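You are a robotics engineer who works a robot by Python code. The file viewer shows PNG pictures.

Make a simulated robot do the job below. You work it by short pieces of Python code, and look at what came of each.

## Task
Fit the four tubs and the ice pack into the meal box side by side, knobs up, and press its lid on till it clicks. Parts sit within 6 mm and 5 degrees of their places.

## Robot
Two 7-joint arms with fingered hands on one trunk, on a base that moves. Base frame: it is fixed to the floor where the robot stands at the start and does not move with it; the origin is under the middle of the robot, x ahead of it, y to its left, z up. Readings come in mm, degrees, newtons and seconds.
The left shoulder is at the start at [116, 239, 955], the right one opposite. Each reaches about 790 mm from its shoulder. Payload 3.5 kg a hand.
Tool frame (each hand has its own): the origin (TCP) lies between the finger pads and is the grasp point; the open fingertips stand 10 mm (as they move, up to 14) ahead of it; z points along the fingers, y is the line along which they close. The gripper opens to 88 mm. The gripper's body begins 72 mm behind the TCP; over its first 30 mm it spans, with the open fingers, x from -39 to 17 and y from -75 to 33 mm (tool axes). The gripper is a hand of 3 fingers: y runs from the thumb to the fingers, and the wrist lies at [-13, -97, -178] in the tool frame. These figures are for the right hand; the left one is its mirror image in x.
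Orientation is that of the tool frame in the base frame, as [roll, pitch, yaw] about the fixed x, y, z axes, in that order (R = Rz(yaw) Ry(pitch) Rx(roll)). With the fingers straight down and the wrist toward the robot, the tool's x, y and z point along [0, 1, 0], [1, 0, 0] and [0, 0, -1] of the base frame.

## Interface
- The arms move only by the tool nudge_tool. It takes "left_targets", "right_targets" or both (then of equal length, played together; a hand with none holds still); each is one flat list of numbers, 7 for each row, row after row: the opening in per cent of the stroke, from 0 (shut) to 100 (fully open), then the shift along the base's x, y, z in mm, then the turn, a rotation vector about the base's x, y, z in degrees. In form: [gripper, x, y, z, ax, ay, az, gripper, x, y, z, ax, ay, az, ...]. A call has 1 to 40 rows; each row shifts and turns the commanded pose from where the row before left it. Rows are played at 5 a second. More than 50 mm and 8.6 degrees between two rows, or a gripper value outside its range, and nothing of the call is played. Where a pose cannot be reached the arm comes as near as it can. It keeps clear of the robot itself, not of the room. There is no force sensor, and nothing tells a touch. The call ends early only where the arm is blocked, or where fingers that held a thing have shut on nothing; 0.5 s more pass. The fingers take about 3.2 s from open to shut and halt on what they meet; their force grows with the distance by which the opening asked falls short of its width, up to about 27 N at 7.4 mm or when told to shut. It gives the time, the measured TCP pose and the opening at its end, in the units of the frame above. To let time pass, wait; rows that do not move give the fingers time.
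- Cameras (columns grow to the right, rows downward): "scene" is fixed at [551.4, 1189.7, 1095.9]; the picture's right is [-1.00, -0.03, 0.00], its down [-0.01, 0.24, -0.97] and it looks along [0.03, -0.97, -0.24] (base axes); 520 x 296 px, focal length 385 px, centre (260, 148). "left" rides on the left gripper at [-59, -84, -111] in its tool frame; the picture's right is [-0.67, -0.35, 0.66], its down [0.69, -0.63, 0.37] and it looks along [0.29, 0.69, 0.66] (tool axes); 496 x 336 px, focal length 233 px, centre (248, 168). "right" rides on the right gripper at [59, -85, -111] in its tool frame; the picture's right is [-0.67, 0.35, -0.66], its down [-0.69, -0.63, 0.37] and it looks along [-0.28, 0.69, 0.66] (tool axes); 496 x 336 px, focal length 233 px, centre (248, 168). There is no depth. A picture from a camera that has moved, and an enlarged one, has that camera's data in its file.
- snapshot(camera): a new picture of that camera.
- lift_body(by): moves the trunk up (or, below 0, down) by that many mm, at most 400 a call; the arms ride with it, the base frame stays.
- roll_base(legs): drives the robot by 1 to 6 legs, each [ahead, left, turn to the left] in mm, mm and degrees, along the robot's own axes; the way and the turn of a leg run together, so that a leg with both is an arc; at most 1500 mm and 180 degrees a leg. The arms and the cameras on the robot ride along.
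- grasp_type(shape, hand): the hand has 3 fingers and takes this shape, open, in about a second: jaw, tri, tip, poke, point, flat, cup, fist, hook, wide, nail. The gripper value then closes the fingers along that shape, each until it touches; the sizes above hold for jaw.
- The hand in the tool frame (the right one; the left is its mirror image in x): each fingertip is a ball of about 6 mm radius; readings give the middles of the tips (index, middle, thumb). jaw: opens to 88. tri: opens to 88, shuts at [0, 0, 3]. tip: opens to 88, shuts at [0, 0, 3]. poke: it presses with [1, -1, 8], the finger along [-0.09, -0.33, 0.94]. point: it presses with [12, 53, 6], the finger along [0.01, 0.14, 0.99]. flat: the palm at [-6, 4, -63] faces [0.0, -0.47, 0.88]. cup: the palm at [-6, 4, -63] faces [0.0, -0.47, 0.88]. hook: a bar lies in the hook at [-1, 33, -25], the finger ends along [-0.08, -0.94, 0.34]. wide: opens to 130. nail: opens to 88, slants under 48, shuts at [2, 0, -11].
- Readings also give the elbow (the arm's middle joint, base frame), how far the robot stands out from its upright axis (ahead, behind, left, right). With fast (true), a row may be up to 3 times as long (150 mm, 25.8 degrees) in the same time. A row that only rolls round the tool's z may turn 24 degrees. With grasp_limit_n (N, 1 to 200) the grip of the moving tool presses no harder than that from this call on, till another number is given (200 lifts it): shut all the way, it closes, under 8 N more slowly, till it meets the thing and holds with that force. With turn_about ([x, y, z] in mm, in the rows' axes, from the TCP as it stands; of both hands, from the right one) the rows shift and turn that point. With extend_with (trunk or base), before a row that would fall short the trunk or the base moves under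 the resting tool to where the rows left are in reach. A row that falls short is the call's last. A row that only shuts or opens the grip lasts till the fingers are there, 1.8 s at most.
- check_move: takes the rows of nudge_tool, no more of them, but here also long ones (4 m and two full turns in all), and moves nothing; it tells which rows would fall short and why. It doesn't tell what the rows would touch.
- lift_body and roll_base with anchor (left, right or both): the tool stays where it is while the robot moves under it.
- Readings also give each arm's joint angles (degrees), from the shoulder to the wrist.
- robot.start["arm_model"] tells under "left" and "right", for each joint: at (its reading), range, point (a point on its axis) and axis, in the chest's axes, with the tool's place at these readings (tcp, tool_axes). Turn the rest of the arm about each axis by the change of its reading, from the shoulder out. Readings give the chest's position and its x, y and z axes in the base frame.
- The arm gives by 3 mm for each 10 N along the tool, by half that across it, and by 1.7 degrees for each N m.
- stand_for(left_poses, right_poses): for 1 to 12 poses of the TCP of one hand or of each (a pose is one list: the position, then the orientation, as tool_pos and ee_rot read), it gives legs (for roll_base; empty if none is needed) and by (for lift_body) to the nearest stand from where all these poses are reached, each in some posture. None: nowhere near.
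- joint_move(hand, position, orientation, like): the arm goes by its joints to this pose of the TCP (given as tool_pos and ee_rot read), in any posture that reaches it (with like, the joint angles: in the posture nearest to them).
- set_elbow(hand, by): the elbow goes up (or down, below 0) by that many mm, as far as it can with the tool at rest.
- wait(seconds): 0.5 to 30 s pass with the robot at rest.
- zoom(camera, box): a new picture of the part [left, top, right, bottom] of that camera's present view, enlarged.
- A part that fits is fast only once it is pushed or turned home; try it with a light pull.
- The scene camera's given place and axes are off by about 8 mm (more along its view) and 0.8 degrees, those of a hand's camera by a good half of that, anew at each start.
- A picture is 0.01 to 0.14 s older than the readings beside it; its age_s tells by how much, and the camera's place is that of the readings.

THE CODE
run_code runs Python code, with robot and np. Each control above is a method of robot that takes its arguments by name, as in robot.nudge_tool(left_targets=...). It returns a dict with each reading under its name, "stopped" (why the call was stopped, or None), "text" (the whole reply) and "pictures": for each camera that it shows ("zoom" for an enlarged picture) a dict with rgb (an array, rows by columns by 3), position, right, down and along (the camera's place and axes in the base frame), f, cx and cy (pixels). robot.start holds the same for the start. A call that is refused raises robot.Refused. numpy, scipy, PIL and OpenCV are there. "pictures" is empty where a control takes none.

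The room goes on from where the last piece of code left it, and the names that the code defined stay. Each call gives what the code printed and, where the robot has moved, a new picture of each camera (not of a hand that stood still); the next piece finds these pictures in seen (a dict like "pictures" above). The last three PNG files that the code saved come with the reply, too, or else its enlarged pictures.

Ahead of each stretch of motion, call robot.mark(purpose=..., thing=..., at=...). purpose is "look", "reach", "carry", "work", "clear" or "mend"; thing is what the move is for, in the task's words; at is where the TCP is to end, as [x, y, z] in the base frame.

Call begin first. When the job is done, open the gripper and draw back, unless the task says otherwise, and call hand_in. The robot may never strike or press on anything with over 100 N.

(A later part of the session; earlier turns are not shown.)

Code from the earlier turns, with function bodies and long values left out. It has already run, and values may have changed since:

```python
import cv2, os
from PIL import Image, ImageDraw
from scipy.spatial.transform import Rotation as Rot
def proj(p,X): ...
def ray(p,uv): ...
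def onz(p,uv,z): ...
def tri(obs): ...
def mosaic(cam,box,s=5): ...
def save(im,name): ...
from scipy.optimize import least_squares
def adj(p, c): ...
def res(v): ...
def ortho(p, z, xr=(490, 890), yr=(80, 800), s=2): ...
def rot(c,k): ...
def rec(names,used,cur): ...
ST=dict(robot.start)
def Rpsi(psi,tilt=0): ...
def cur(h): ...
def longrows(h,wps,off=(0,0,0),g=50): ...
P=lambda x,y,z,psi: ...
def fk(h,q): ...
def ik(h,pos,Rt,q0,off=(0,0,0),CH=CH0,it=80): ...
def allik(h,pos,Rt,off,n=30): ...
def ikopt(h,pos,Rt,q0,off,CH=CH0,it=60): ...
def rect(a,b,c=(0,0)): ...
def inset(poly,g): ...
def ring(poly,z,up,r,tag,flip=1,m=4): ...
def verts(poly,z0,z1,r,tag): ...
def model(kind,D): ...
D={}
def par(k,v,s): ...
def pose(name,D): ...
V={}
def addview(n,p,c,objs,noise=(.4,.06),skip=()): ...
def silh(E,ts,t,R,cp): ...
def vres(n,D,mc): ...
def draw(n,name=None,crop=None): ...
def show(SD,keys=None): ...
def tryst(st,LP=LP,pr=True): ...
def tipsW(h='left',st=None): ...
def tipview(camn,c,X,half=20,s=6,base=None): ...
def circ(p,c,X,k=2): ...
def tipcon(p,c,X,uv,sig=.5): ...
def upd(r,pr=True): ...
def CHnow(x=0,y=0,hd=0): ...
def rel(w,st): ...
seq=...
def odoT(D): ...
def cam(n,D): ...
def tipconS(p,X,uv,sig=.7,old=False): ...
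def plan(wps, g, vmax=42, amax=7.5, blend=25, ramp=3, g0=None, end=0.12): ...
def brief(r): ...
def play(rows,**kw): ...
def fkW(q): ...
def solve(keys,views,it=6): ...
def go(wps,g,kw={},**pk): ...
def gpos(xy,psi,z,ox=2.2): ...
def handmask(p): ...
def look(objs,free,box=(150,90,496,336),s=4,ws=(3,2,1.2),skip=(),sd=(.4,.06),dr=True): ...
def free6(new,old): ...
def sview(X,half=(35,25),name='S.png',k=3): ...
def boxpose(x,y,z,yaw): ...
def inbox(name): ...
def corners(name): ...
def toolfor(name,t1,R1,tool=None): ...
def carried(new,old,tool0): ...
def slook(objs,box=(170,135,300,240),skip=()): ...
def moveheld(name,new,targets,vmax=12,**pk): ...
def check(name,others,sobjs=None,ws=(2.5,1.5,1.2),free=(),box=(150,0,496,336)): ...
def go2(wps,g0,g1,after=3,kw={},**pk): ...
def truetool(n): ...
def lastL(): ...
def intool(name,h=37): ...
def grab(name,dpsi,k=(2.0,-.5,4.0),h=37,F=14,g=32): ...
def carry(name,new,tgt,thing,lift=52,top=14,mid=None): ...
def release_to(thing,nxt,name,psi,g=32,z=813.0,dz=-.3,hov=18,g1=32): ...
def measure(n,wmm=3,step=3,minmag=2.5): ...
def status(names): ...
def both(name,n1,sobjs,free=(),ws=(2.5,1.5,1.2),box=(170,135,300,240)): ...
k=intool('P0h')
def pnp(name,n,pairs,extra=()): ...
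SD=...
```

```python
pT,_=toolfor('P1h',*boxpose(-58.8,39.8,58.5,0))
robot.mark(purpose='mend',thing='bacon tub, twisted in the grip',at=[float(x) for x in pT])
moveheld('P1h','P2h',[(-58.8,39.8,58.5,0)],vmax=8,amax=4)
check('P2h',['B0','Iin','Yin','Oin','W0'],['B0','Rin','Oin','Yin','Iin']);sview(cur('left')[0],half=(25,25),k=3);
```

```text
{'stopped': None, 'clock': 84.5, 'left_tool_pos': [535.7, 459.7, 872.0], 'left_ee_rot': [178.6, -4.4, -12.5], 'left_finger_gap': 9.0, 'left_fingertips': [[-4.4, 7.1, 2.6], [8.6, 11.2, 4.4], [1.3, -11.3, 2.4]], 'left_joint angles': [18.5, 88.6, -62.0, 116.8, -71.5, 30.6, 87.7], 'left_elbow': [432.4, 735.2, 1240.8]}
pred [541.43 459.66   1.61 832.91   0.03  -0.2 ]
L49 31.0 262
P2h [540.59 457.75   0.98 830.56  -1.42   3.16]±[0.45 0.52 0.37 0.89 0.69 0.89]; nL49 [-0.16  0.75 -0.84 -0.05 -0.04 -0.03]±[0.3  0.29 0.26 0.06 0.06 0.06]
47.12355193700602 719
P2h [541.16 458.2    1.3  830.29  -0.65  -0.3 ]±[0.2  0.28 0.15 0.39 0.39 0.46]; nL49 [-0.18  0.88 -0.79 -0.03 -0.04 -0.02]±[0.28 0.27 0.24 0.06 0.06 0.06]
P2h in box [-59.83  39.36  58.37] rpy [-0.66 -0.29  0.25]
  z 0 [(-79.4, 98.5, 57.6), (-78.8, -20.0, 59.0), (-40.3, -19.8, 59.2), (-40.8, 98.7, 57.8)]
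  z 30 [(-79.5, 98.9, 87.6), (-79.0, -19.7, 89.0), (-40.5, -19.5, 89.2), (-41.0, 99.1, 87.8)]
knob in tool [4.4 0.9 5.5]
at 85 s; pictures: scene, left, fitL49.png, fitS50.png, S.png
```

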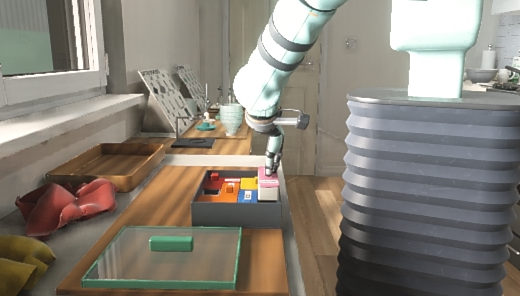

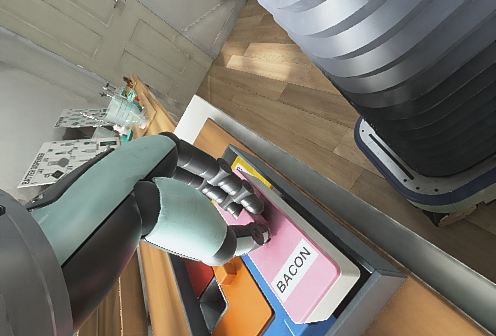

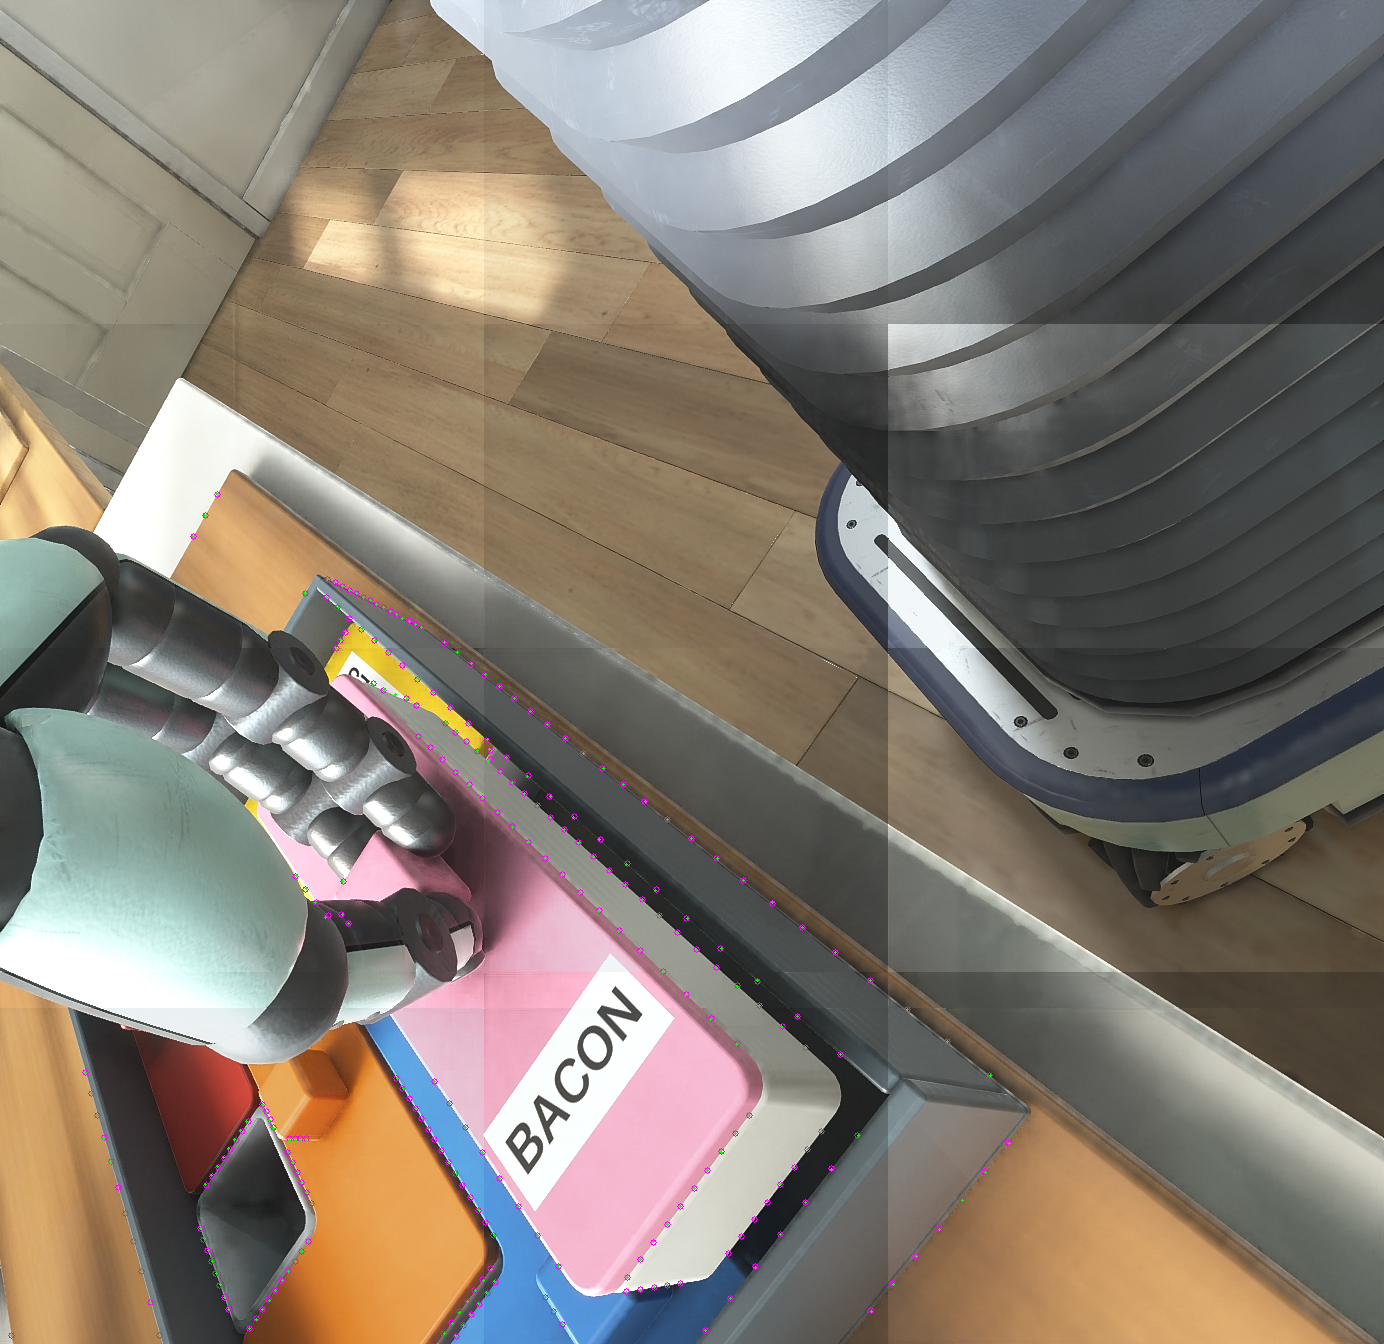

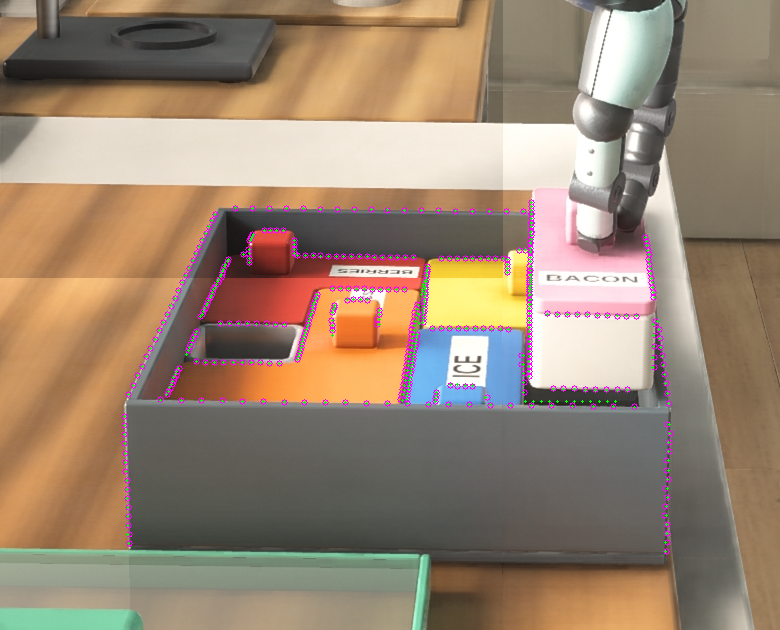

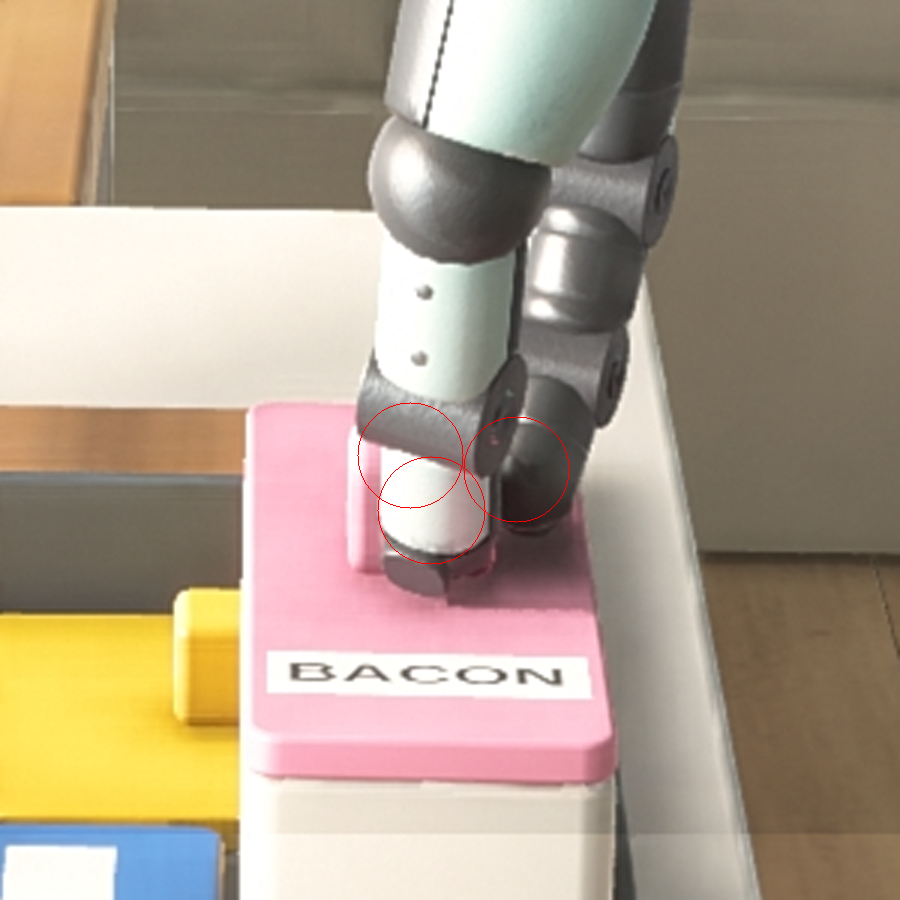

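```python
pT,_=toolfor('P2h',*boxpose(-58.8,39.8,6,0))
robot.mark(purpose='carry',thing='bacon tub',at=[float(x) for x in pT])
moveheld('P2h','P3h',[(-59.2,39.5,55,0),(-59.4,39.9,40.5,0)],vmax=8,amax=1.5)
check('P3h',['B0','Iin','Yin','Oin','W0'],['B0','Rin','Oin','Yin','Iin']);
```

```text
{'stopped': None, 'clock': 85.8, 'left_tool_pos': [537.4, 458.6, 853.0], 'left_ee_rot': [179.0, -4.1, -13.0], 'left_finger_gap': 9.6, 'left_fingertips': [[-4.4, 7.1, 2.6], [8.6, 11.2, 4.4], [0.0, -10.7, 2.6]], 'left_joint angles': [18.9, 85.5, -63.3, 113.9, -73.3, 31.0, 87.4], 'left_elbow': [438.4, 728.7, 1226.7]}
pred [542.7  457.38   0.83 811.26  -0.2   -0.09]
L51 34.0 219
P3h [541.86 457.26   1.93 810.03   0.57   2.08]±[1.   0.74 0.43 1.13 0.83 1.58]; nL51 [ 0.84  0.18 -0.85 -0.03 -0.01 -0.06]±[0.29 0.3  0.27 0.07 0.06 0.07]
59.212618975696145 610
P3h [541.78 457.4    2.47 810.38   0.55   3.55]±[0.54 0.45 0.26 0.62 0.63 1.08]; nL51 [ 0.75  0.28 -0.85 -0.03  0.02 -0.05]±[0.28 0.29 0.27 0.06 0.06 0.07]
P3h in box [-59.22  38.55  38.46] rpy [0.71 3.52 1.45]
  z 0 [(-79.9, 97.3, 40.4), (-77.0, -21.2, 38.9), (-38.5, -20.2, 36.6), (-41.4, 98.3, 38.0)]
  z 30 [(-78.0, 97.0, 70.3), (-75.1, -21.5, 68.9), (-36.7, -20.5, 66.5), (-39.6, 98.0, 68.0)]
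knob in tool [7.  1.  6.1]
at 86 s; pictures: scene, left, fitL51.png, fitS52.png
```

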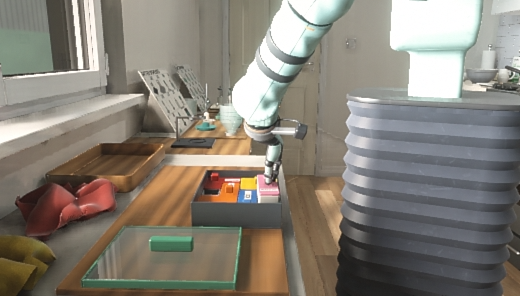

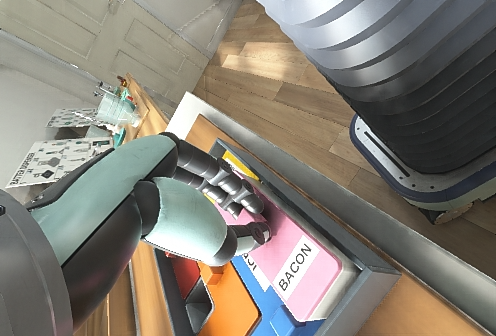

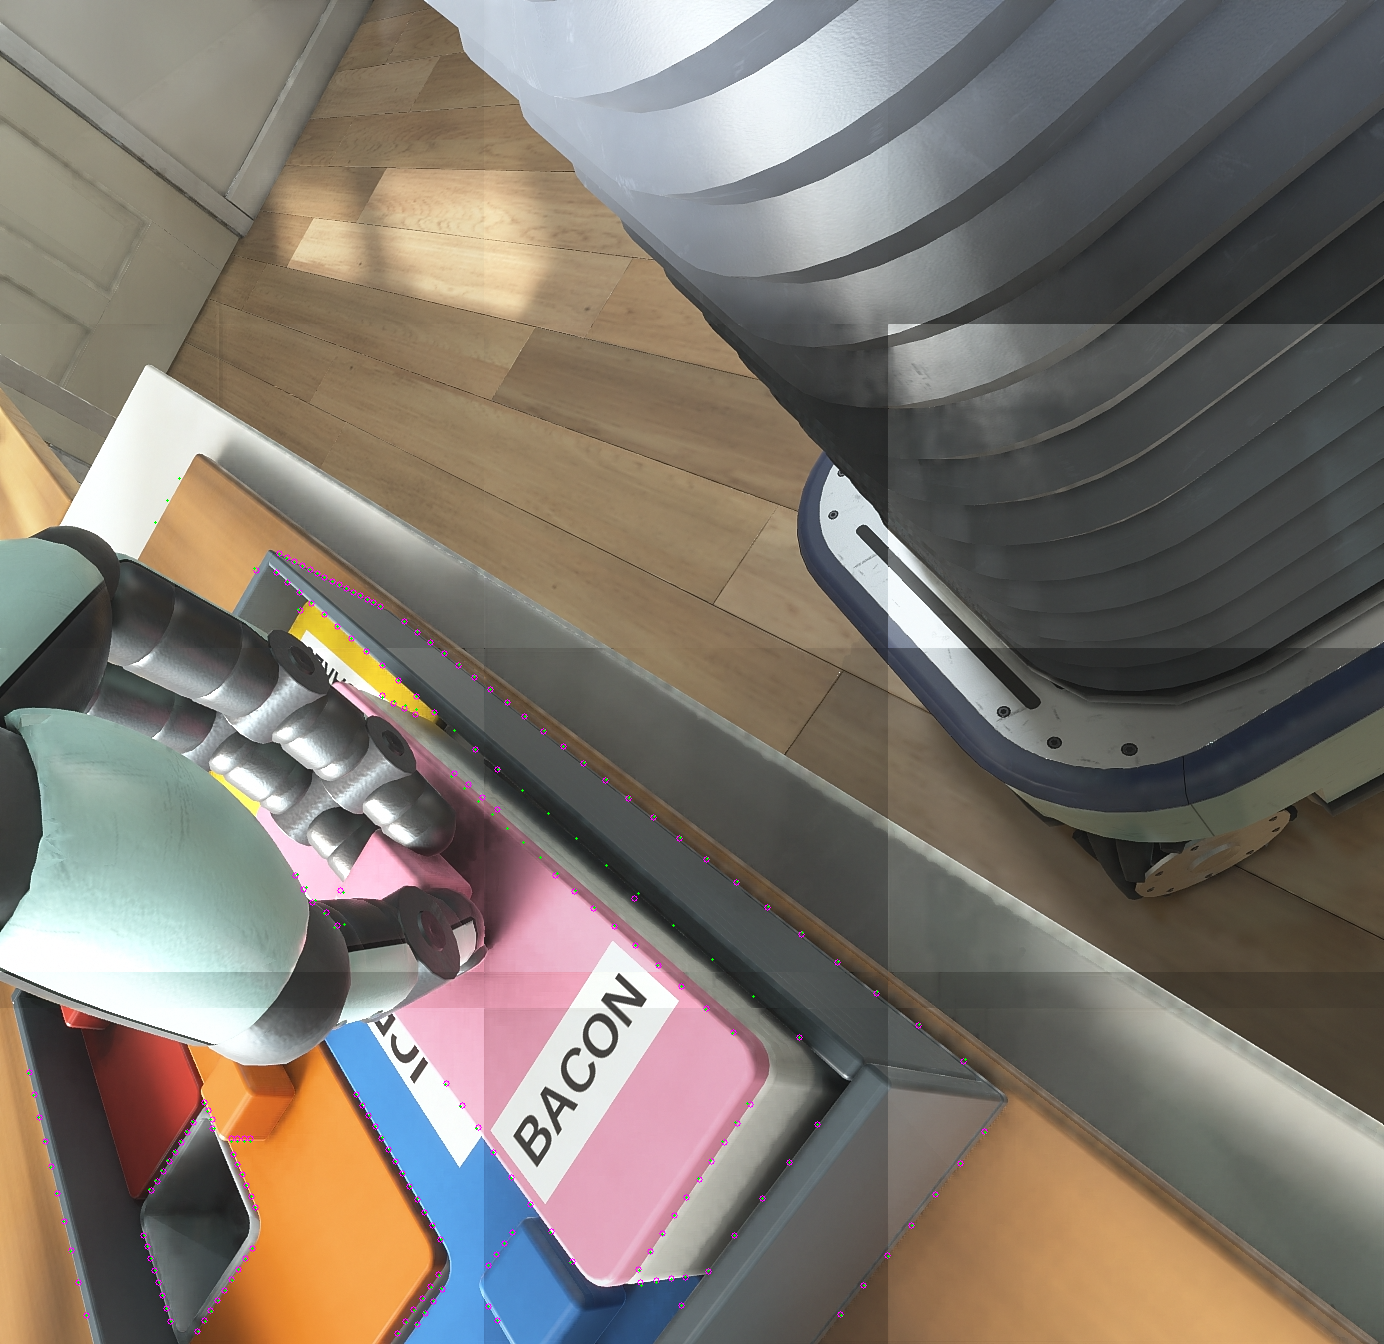

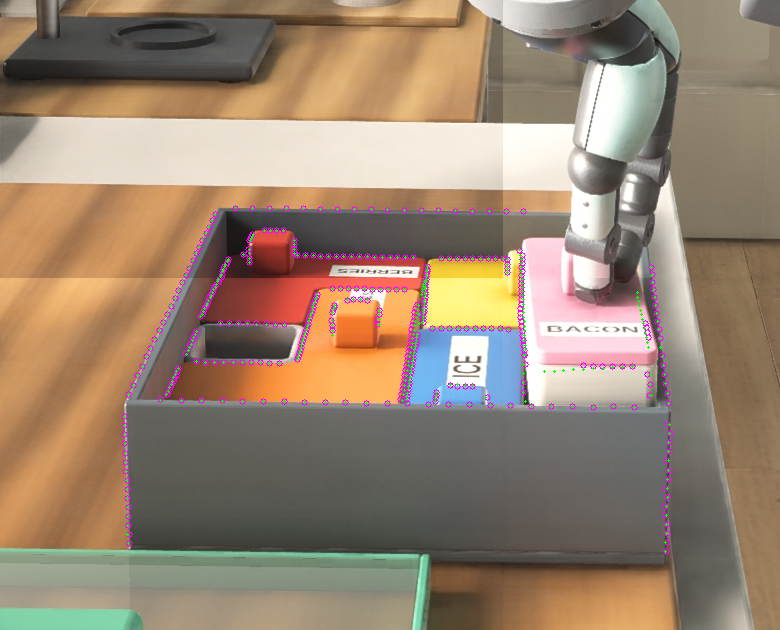

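```python
V['S52']['mask']=[np.array([(560,0),(690,0),(675,180),(657,250),(643,285),(615,308),(558,308)],np.float32)]
par('P3h',[541.8,457.6,2.6,810.5,0,0],[3,3,3,2,2,2])
for w in(2.5,2,1.5,1.2):
    for n in('L51','S52'):measure(n,w,minmag=1.5)
    SD,c_,n_=solve(['P3h','nL51'],['L51','S52'],it=10)
print(c_,n_);show(SD);corners('P3h');print(intool('P3h'));draw('L51',crop=(100,450,1100,1344));draw('S52')
im=np.array(Image.open('fitS52.png'))[190:430,460:700];save(cv2.resize(im,None,fx=4,fy=4,interpolation=cv2.INTER_CUBIC),'fitS52.png')
```

```text
46.694846833171844 641
P3h [542.05 457.99   3.46 812.4    0.34  -0.28]±[0.23 0.28 0.18 0.27 0.26 0.57]; nL51 [ 0.9   0.16 -0.85 -0.05 -0.01 -0.06]±[0.27 0.28 0.26 0.06 0.06 0.07]
P3h in box [-58.95  39.14  40.48] rpy [ 0.32 -0.3   2.41]
  z 0 [(-80.7, 97.6, 40.7), (-75.7, -20.9, 40.0), (-37.2, -19.3, 40.2), (-42.2, 99.2, 40.9)]
  z 30 [(-80.8, 97.4, 70.7), (-75.9, -21.1, 70.0), (-37.3, -19.4, 70.2), (-42.3, 99.0, 70.9)]
[4.92418074 0.83655715 3.79231118]
at 86 s; pictures: fitL51.png, fitS52.png
```

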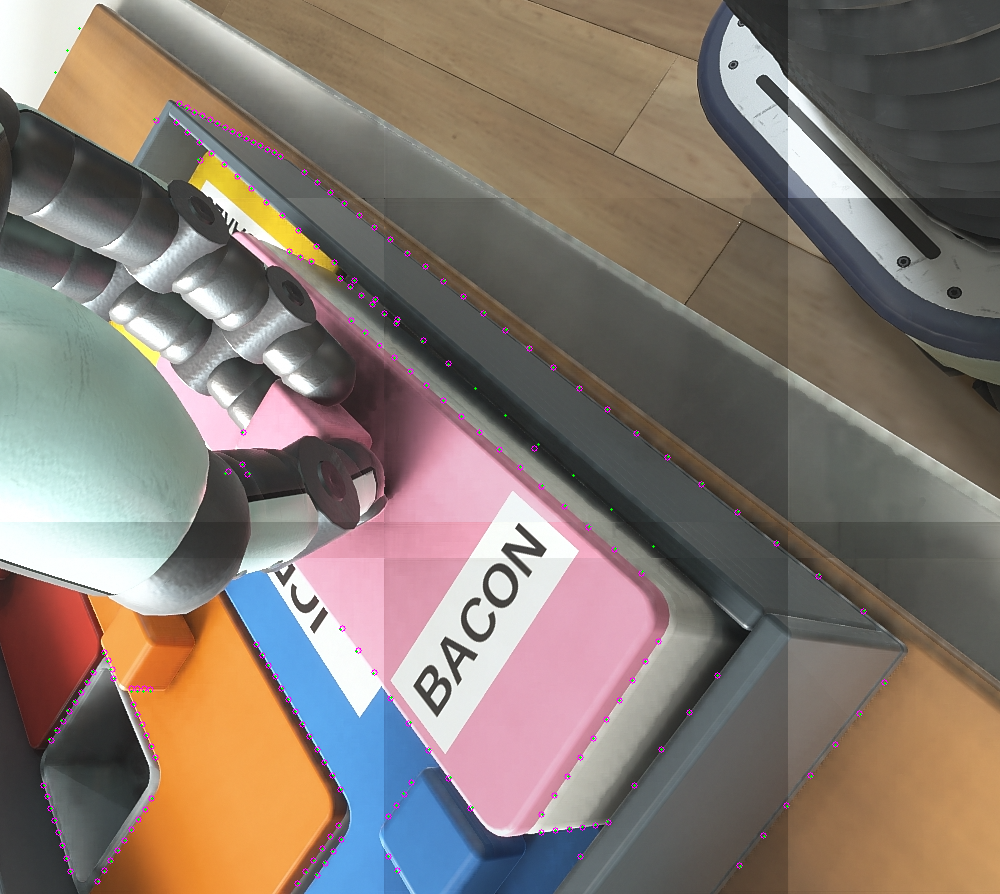

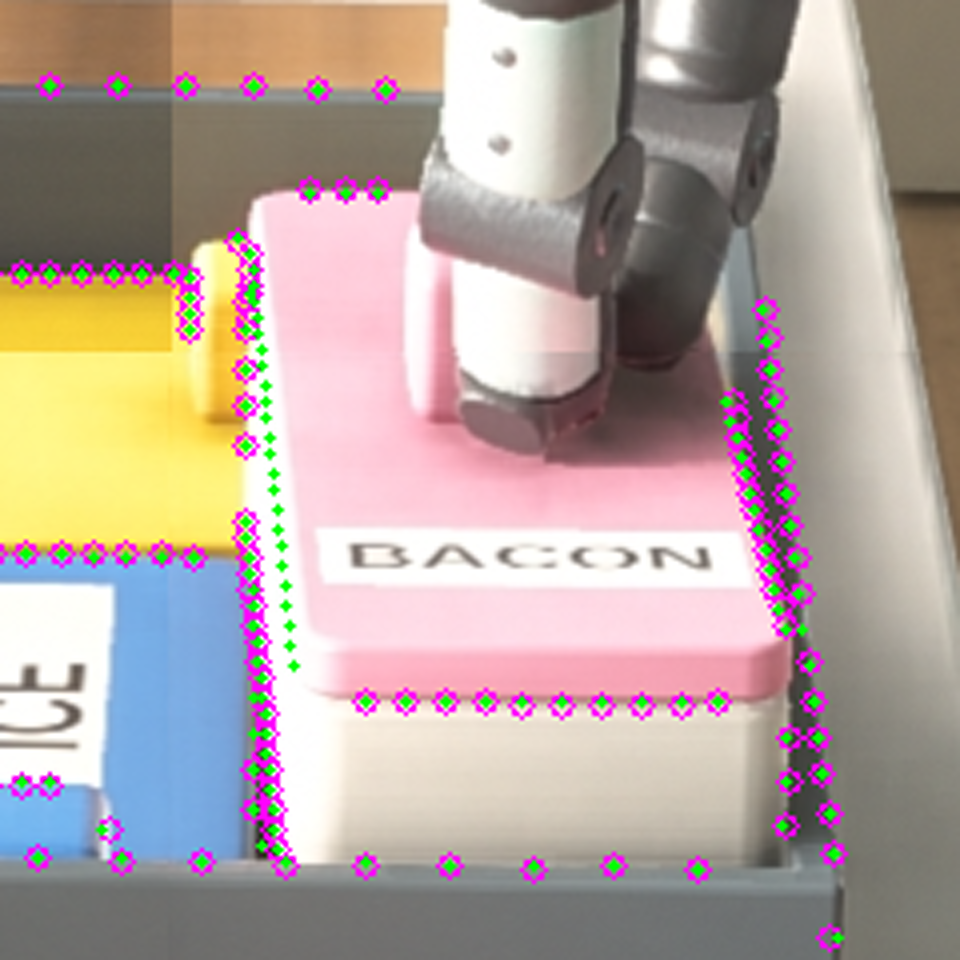

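```python
def checkP(name,free=()):
    v=D[name].copy();par(name,v,[3,3,3,2,2,1.5])
    n1=look([name,'B0','Iin','Yin','Oin','W0'],[],box=(150,0,496,336),ws=(2,),dr=False)
    n2=slook([name,'B0','Rin','Oin','Yin','Iin'],skip=[('B0','bot')])
    q=cam(n2,D);sh=proj(q,cur('left')[0])-proj(q,V['L51']['tool'][0]);V[n2]['mask']=[V['S52']['mask'][0]+sh]
    for w in(3,2.5,2,1.5,1.2):
        for n in(n1,n2):measure(n,w,minmag=1.5)
        SD,c_,n_=solve([name,'n'+n1]+list(free),[n1,n2],it=10)
    print(c_,n_);show(SD);corners(name);print(intool(name));draw(n1,crop=(100,450,1100,1344));draw(n2)
    im=np.array(Image.open(f'fit{n2}.png'))[190:430,440:700];save(cv2.resize(im,None,fx=4,fy=4,interpolation=cv2.INTER_CUBIC),f'fit{n2}.png')
moveheld('P3h','P4h',[(-59.6,40,38.5,0),(-59.6,40,31,0)],vmax=6,amax=2.5)
checkP('P4h')
```

```text
{'stopped': None, 'clock': 87.2, 'left_tool_pos': [536.4, 460.9, 842.5], 'left_ee_rot': [178.8, -4.0, -15.3], 'left_finger_gap': 9.5, 'left_fingertips': [[-4.4, 7.1, 2.6], [8.6, 11.2, 4.4], [0.0, -10.7, 2.6]], 'left_joint angles': [18.6, 83.7, -63.3, 111.4, -72.6, 33.3, 82.7], 'left_elbow': [442.5, 728.1, 1219.2]}
pred [540.91 459.99   1.15 801.89   0.16  -0.14]
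L53 47.5 179
nL53 [ 1.22 -0.71 -0.58  0.05  0.02  0.  ]±[0.27 0.28 0.29 0.06 0.06 0.07]
53.453853808905315 619
P4h [541.   459.4    2.42 802.39  -0.14  -0.08]±[0.28 0.34 0.2  0.28 0.27 0.62]; nL53 [ 1.31 -1.05 -0.61  0.01 -0.   -0.04]±[0.27 0.27 0.27 0.06 0.06 0.07]
P4h in box [-59.97  40.56  30.47] rpy [-0.14 -0.08  1.37]
  z 0 [(-80.7, 99.4, 30.3), (-77.8, -19.2, 30.6), (-39.3, -18.2, 30.6), (-42.1, 100.3, 30.3)]
  z 30 [(-80.7, 99.4, 60.3), (-77.9, -19.1, 60.6), (-39.3, -18.2, 60.6), (-42.2, 100.4, 60.3)]
[6.33011849 0.28875299 3.35879773]
at 87 s; pictures: scene, left, fitL53.png, fitS54.png
```

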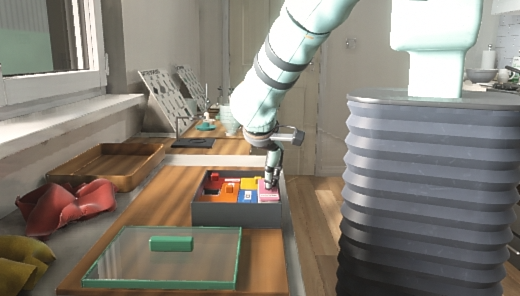

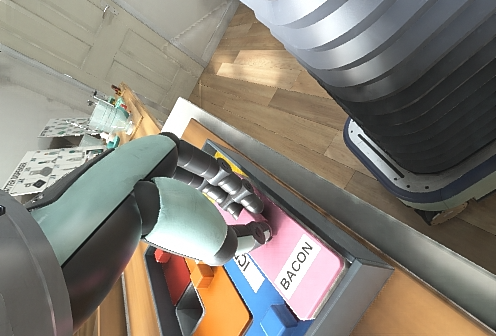

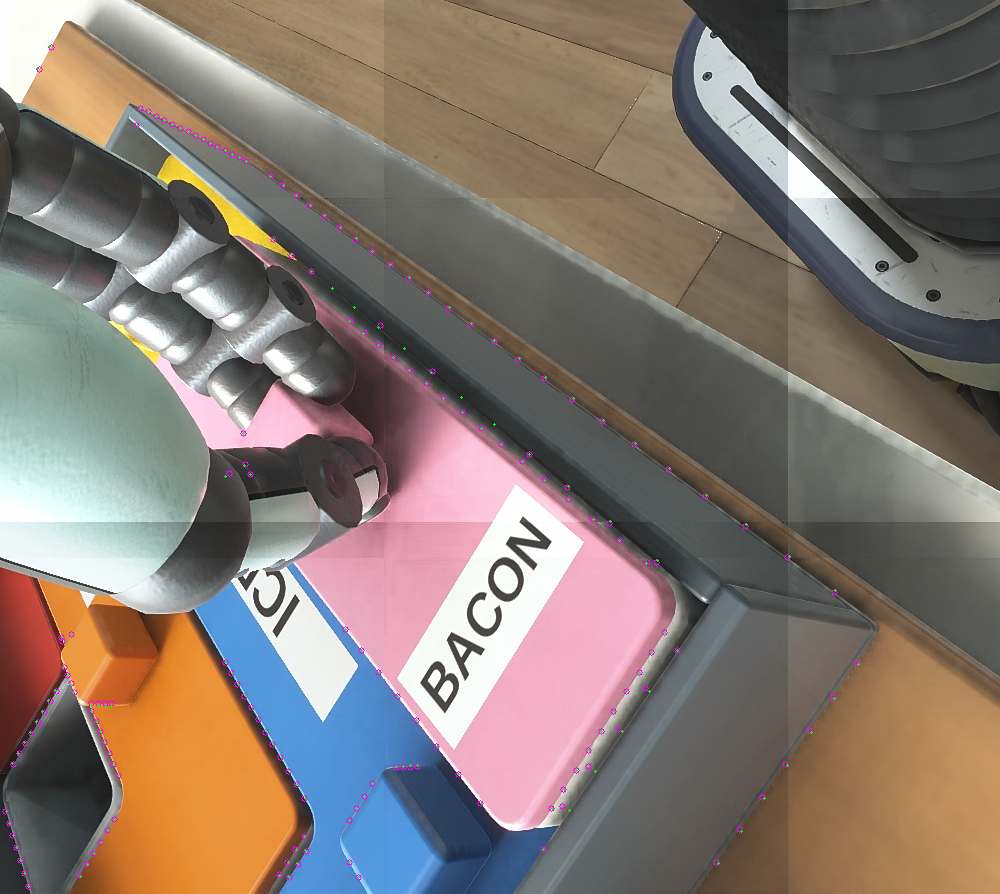

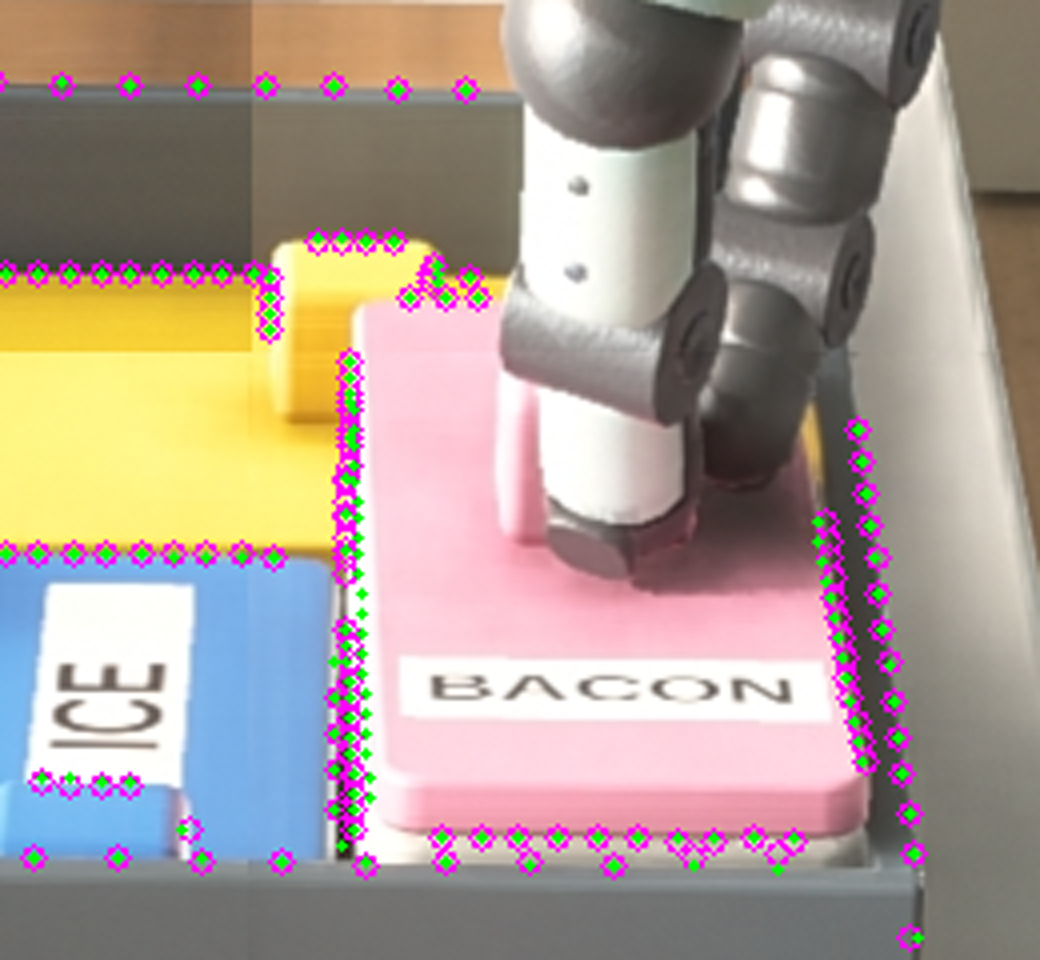

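```python
def bp(x,y,z,yaw,pitch):
    t,R=boxpose(x,y,z,yaw);return t,R*Rot.from_euler('y',pitch,degrees=True)
tool0=cur('left')
go([toolfor('P4h',*bp(-60.1,39.9,18,.4,3.5)),toolfor('P4h',*bp(-60.5,39.9,8.0,.4,5))],0,vmax=7,amax=1.5,blend=2)
carried('P5h','P4h',tool0);checkP('P5h')
```

```text
{'stopped': None, 'clock': 89.1, 'left_tool_pos': [539.9, 460.4, 820.6], 'left_ee_rot': [177.5, 0.7, -16.5], 'left_finger_gap': 9.5, 'left_fingertips': [[-5.2, 7.5, 2.0], [8.6, 11.2, 4.4], [0.0, -10.7, 2.6]], 'left_joint angles': [20.1, 78.4, -63.9, 103.4, -70.4, 41.5, 76.5], 'left_elbow': [451.3, 713.9, 1190.6]}
pred [541.04 458.87   1.19 780.25  -0.05   4.8 ]
L55 30.8 158
nL55 [ 0.58  0.59  0.1  -0.02  0.02 -0.01]±[0.25 0.26 0.27 0.06 0.06 0.07]
36.357030144380325 524
P5h [540.08 458.16   1.13 779.62  -0.4    4.8 ]±[0.6  1.19 0.73 0.67 0.68 1.16]; nL55 [ 0.63  0.54  0.09 -0.02  0.01 -0.01]±[0.25 0.26 0.27 0.06 0.06 0.07]
P5h in box [-60.91  39.34   7.7 ] rpy [-0.31  4.8   0.07]
  z 0 [(-80.2, 98.6, 9.0), (-80.0, -20.0, 9.6), (-41.6, -19.9, 6.4), (-41.8, 98.6, 5.8)]
  z 30 [(-77.7, 98.8, 38.9), (-77.5, -19.8, 39.5), (-39.1, -19.7, 36.3), (-39.3, 98.8, 35.7)]
[3.75279565 1.34464973 3.39763119]
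at 89 s; pictures: scene, left, fitL55.png, fitS56.png
```

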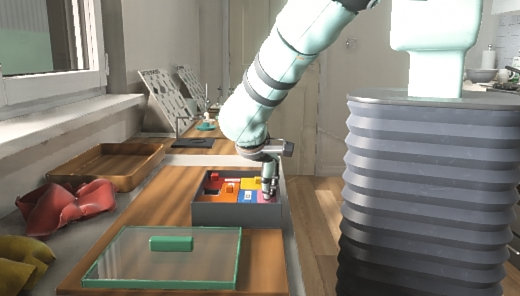

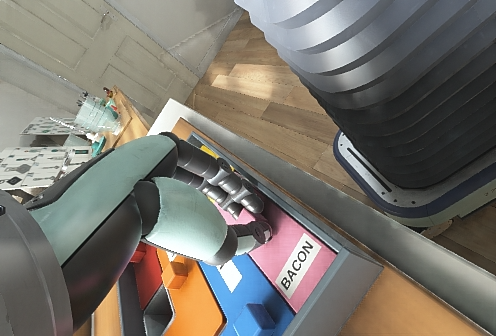

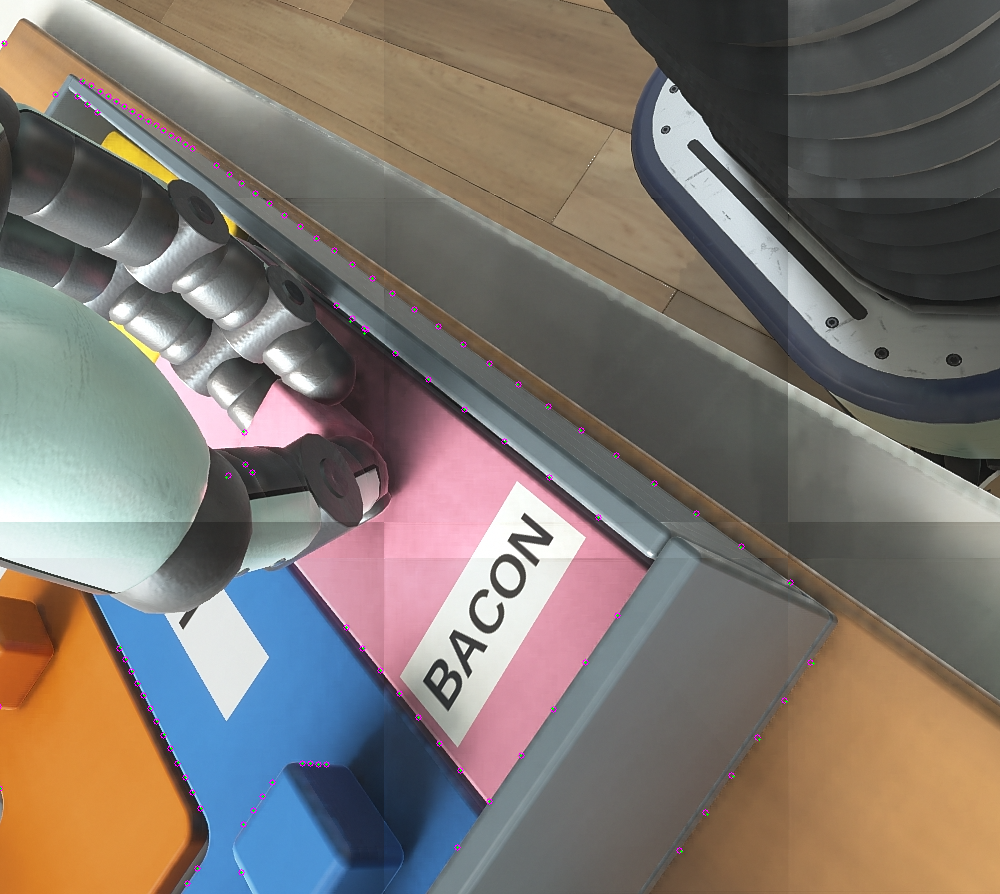

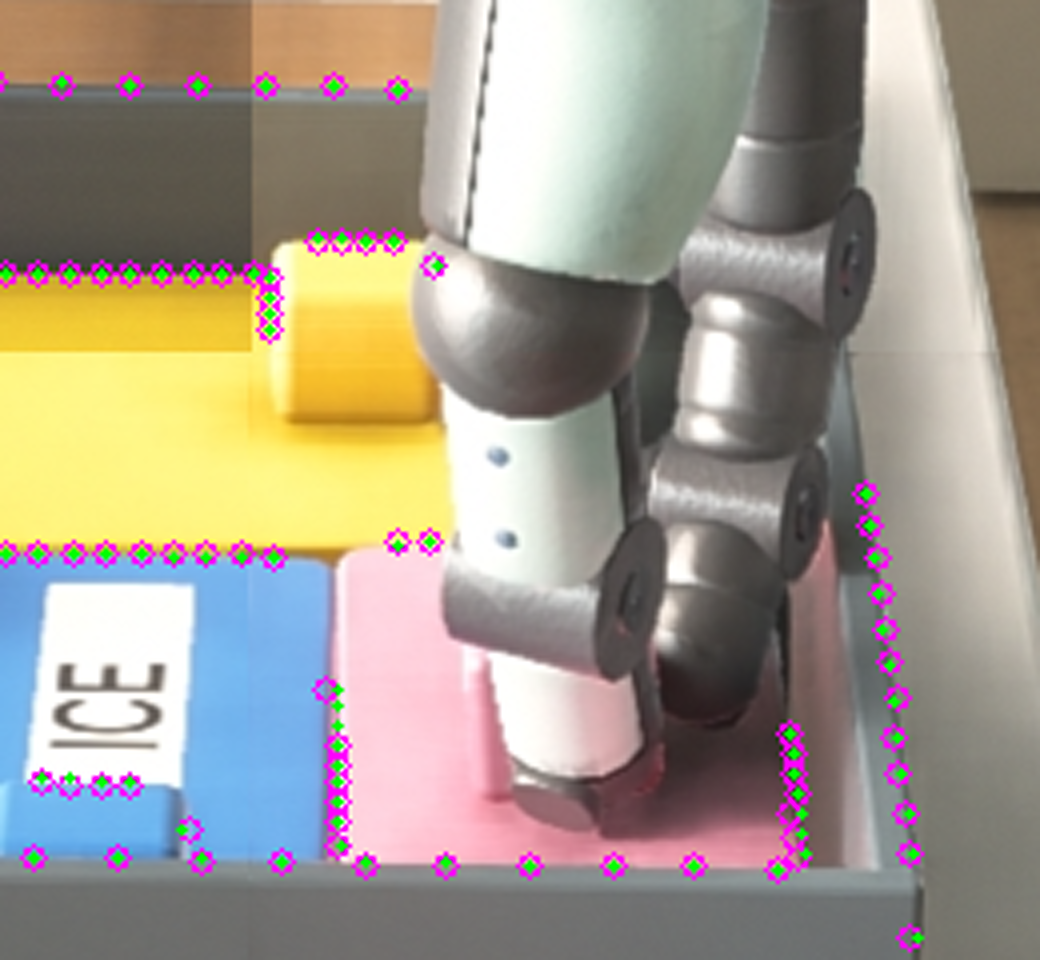

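```python
p0,Rt0=cur('left');robot.mark(purpose='clear',thing='bacon tub',at=[float(x) for x in p0+[0,0,40]])
play([[g,.25,0,0,0,0,a] for g,a in zip([17,21,25,30,30,30],[.5,2,3,3,3,2.5])]);assert ST['left_finger_gap']>18
print(D['D0'])
tg=gpos(D['D0'],-89,795.5,1.0);p0,Rt0=cur('left')
robot.mark(purpose='reach',thing='lid',at=[float(x) for x in tg])
go2([(p0+[0,0,48],Rt0),(np.r_[tg[:2],865],Rpsi(-89)),(tg+[0,0,30],Rpsi(-89))],30,34,blend=14,vmax=38)
t,_=boxpose(-60,39.5,6,0);par('Pin',[t[0],t[1],1.1],[2,2,2])
look(['D0','B0','W0'],[],box=(150,0,496,336));print(intool('D0',23))
status(['Rin','Oin','Yin','Iin','Pin']);
```

```text
{'stopped': None, 'clock': 90.8, 'left_tool_pos': [540.3, 460.7, 820.2], 'left_ee_rot': [177.2, 1.1, -2.4], 'left_finger_gap': 26.2, 'left_fingertips': [[-5.2, 19.1, 3.4], [8.9, 20.8, 2.6], [0.1, -19.3, 3.3]], 'left_joint angles': [16.0, 80.4, -62.9, 107.0, -67.6, 28.2, 90.2], 'left_elbow': [434.3, 726.2, 1198.8]}
[694.97707155 629.73357021   1.08966143]
{'stopped': None, 'clock': 93.4, 'left_tool_pos': [694.3, 629.3, 827.3], 'left_ee_rot': [-180.0, 0.1, 0.9], 'left_finger_gap': 27.9, 'left_fingertips': [[-5.2, 19.1, 3.4], [9.1, 20.7, 2.9], [0.3, -20.6, 2.2]], 'left_joint angles': [25.3, 71.9, -56.5, 52.8, -59.6, 72.9, 46.3], 'left_elbow': [469.2, 694.0, 1169.4]}
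L57 21.7 238
nL57 [ 0.43  0.37 -1.16  0.05 -0.11 -0.09]±[0.22 0.2  0.22 0.04 0.05 0.04]
[ 1.03950261  0.50082031 32.91840574]
Rin [ 663.44  340.37 -179.8 ]±[0.2  0.57 0.44]; Oin [622.86 419.44   0.99]±[0.13 0.49 0.25]; Yin [563.15 358.69   2.42]±[0.12 0.55 0.35]; Iin [581.53 500.81   1.24]±[0.28 0.62 0.25]; Pin [543.09 458.04  -1.37]±[0.2  0.67 0.48]
Rin in box [ 60.28 -80.69   6.  ] rpy [  0.     0.   179.15]
  z 0 [(79.3, -100.2, 6.0), (80.4, -21.7, 6.0), (41.9, -21.1, 6.0), (41.3, -61.1, 6.0), (1.3, -60.5, 6.0), (0.7, -99.1, 6.0)]
  z 30 [(79.3, -100.2, 36.0), (80.4, -21.7, 36.0), (41.9, -21.1, 36.0), (41.3, -61.1, 36.0), (1.3, -60.5, 36.0), (0.7, -99.1, 36.0)]
Oin in box [21.15 -0.88  6.  ] rpy [ 0.    0.   -0.06]
  z 0 [(1.9, 58.4, 6.0), (1.8, -60.1, 6.0), (40.4, -60.2, 6.0), (40.4, 19.8, 6.0), (80.4, 19.8, 6.0), (80.5, 58.3, 6.0)]
  z 30 [(1.9, 58.4, 36.0), (1.8, -60.1, 36.0), (40.4, -60.2, 36.0), (40.4, 19.8, 36.0), (80.4, 19.8, 36.0), (80.5, 58.3, 36.0)]
Yin in box [-39.66 -60.54   6.  ] rpy [0.   0.   1.37]
  z 0 [(-79.9, -22.2, 6.0), (-78.0, -100.7, 6.0), (0.5, -98.9, 6.0), (-1.3, -20.3, 6.0)]
  z 30 [(-79.9, -22.2, 36.0), (-78.0, -100.7, 36.0), (0.5, -98.9, 36.0), (-1.3, -20.3, 36.0)]
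Iin in box [-18.68  81.22   6.  ] rpy [0.   0.   0.19]
  z 0 [(-38.0, 100.4, 6.0), (-37.6, -18.1, 6.0), (0.9, -18.0, 6.0), (0.7, 62.0, 6.0), (80.7, 62.3, 6.0), (80.5, 100.8, 6.0)]
  z 30 [(-38.0, 100.4, 36.0), (-37.6, -18.1, 36.0), (0.9, -18.0, 36.0), (0.7, 62.0, 36.0), (80.7, 62.3, 36.0), (80.5, 100.8, 36.0)]
Pin in box [-57.9   39.17   6.  ] rpy [ 0.    0.   -2.42]
  z 0 [(-74.7, 99.2, 6.0), (-79.7, -19.2, 6.0), (-41.1, -20.9, 6.0), (-36.1, 97.6, 6.0)]
  z 30 [(-74.7, 99.2, 36.0), (-79.7, -19.2, 36.0), (-41.1, -20.9, 36.0), (-36.1, 97.6, 36.0)]
at 93 s; pictures: scene, left, fitL57.png, fitS58.png
```

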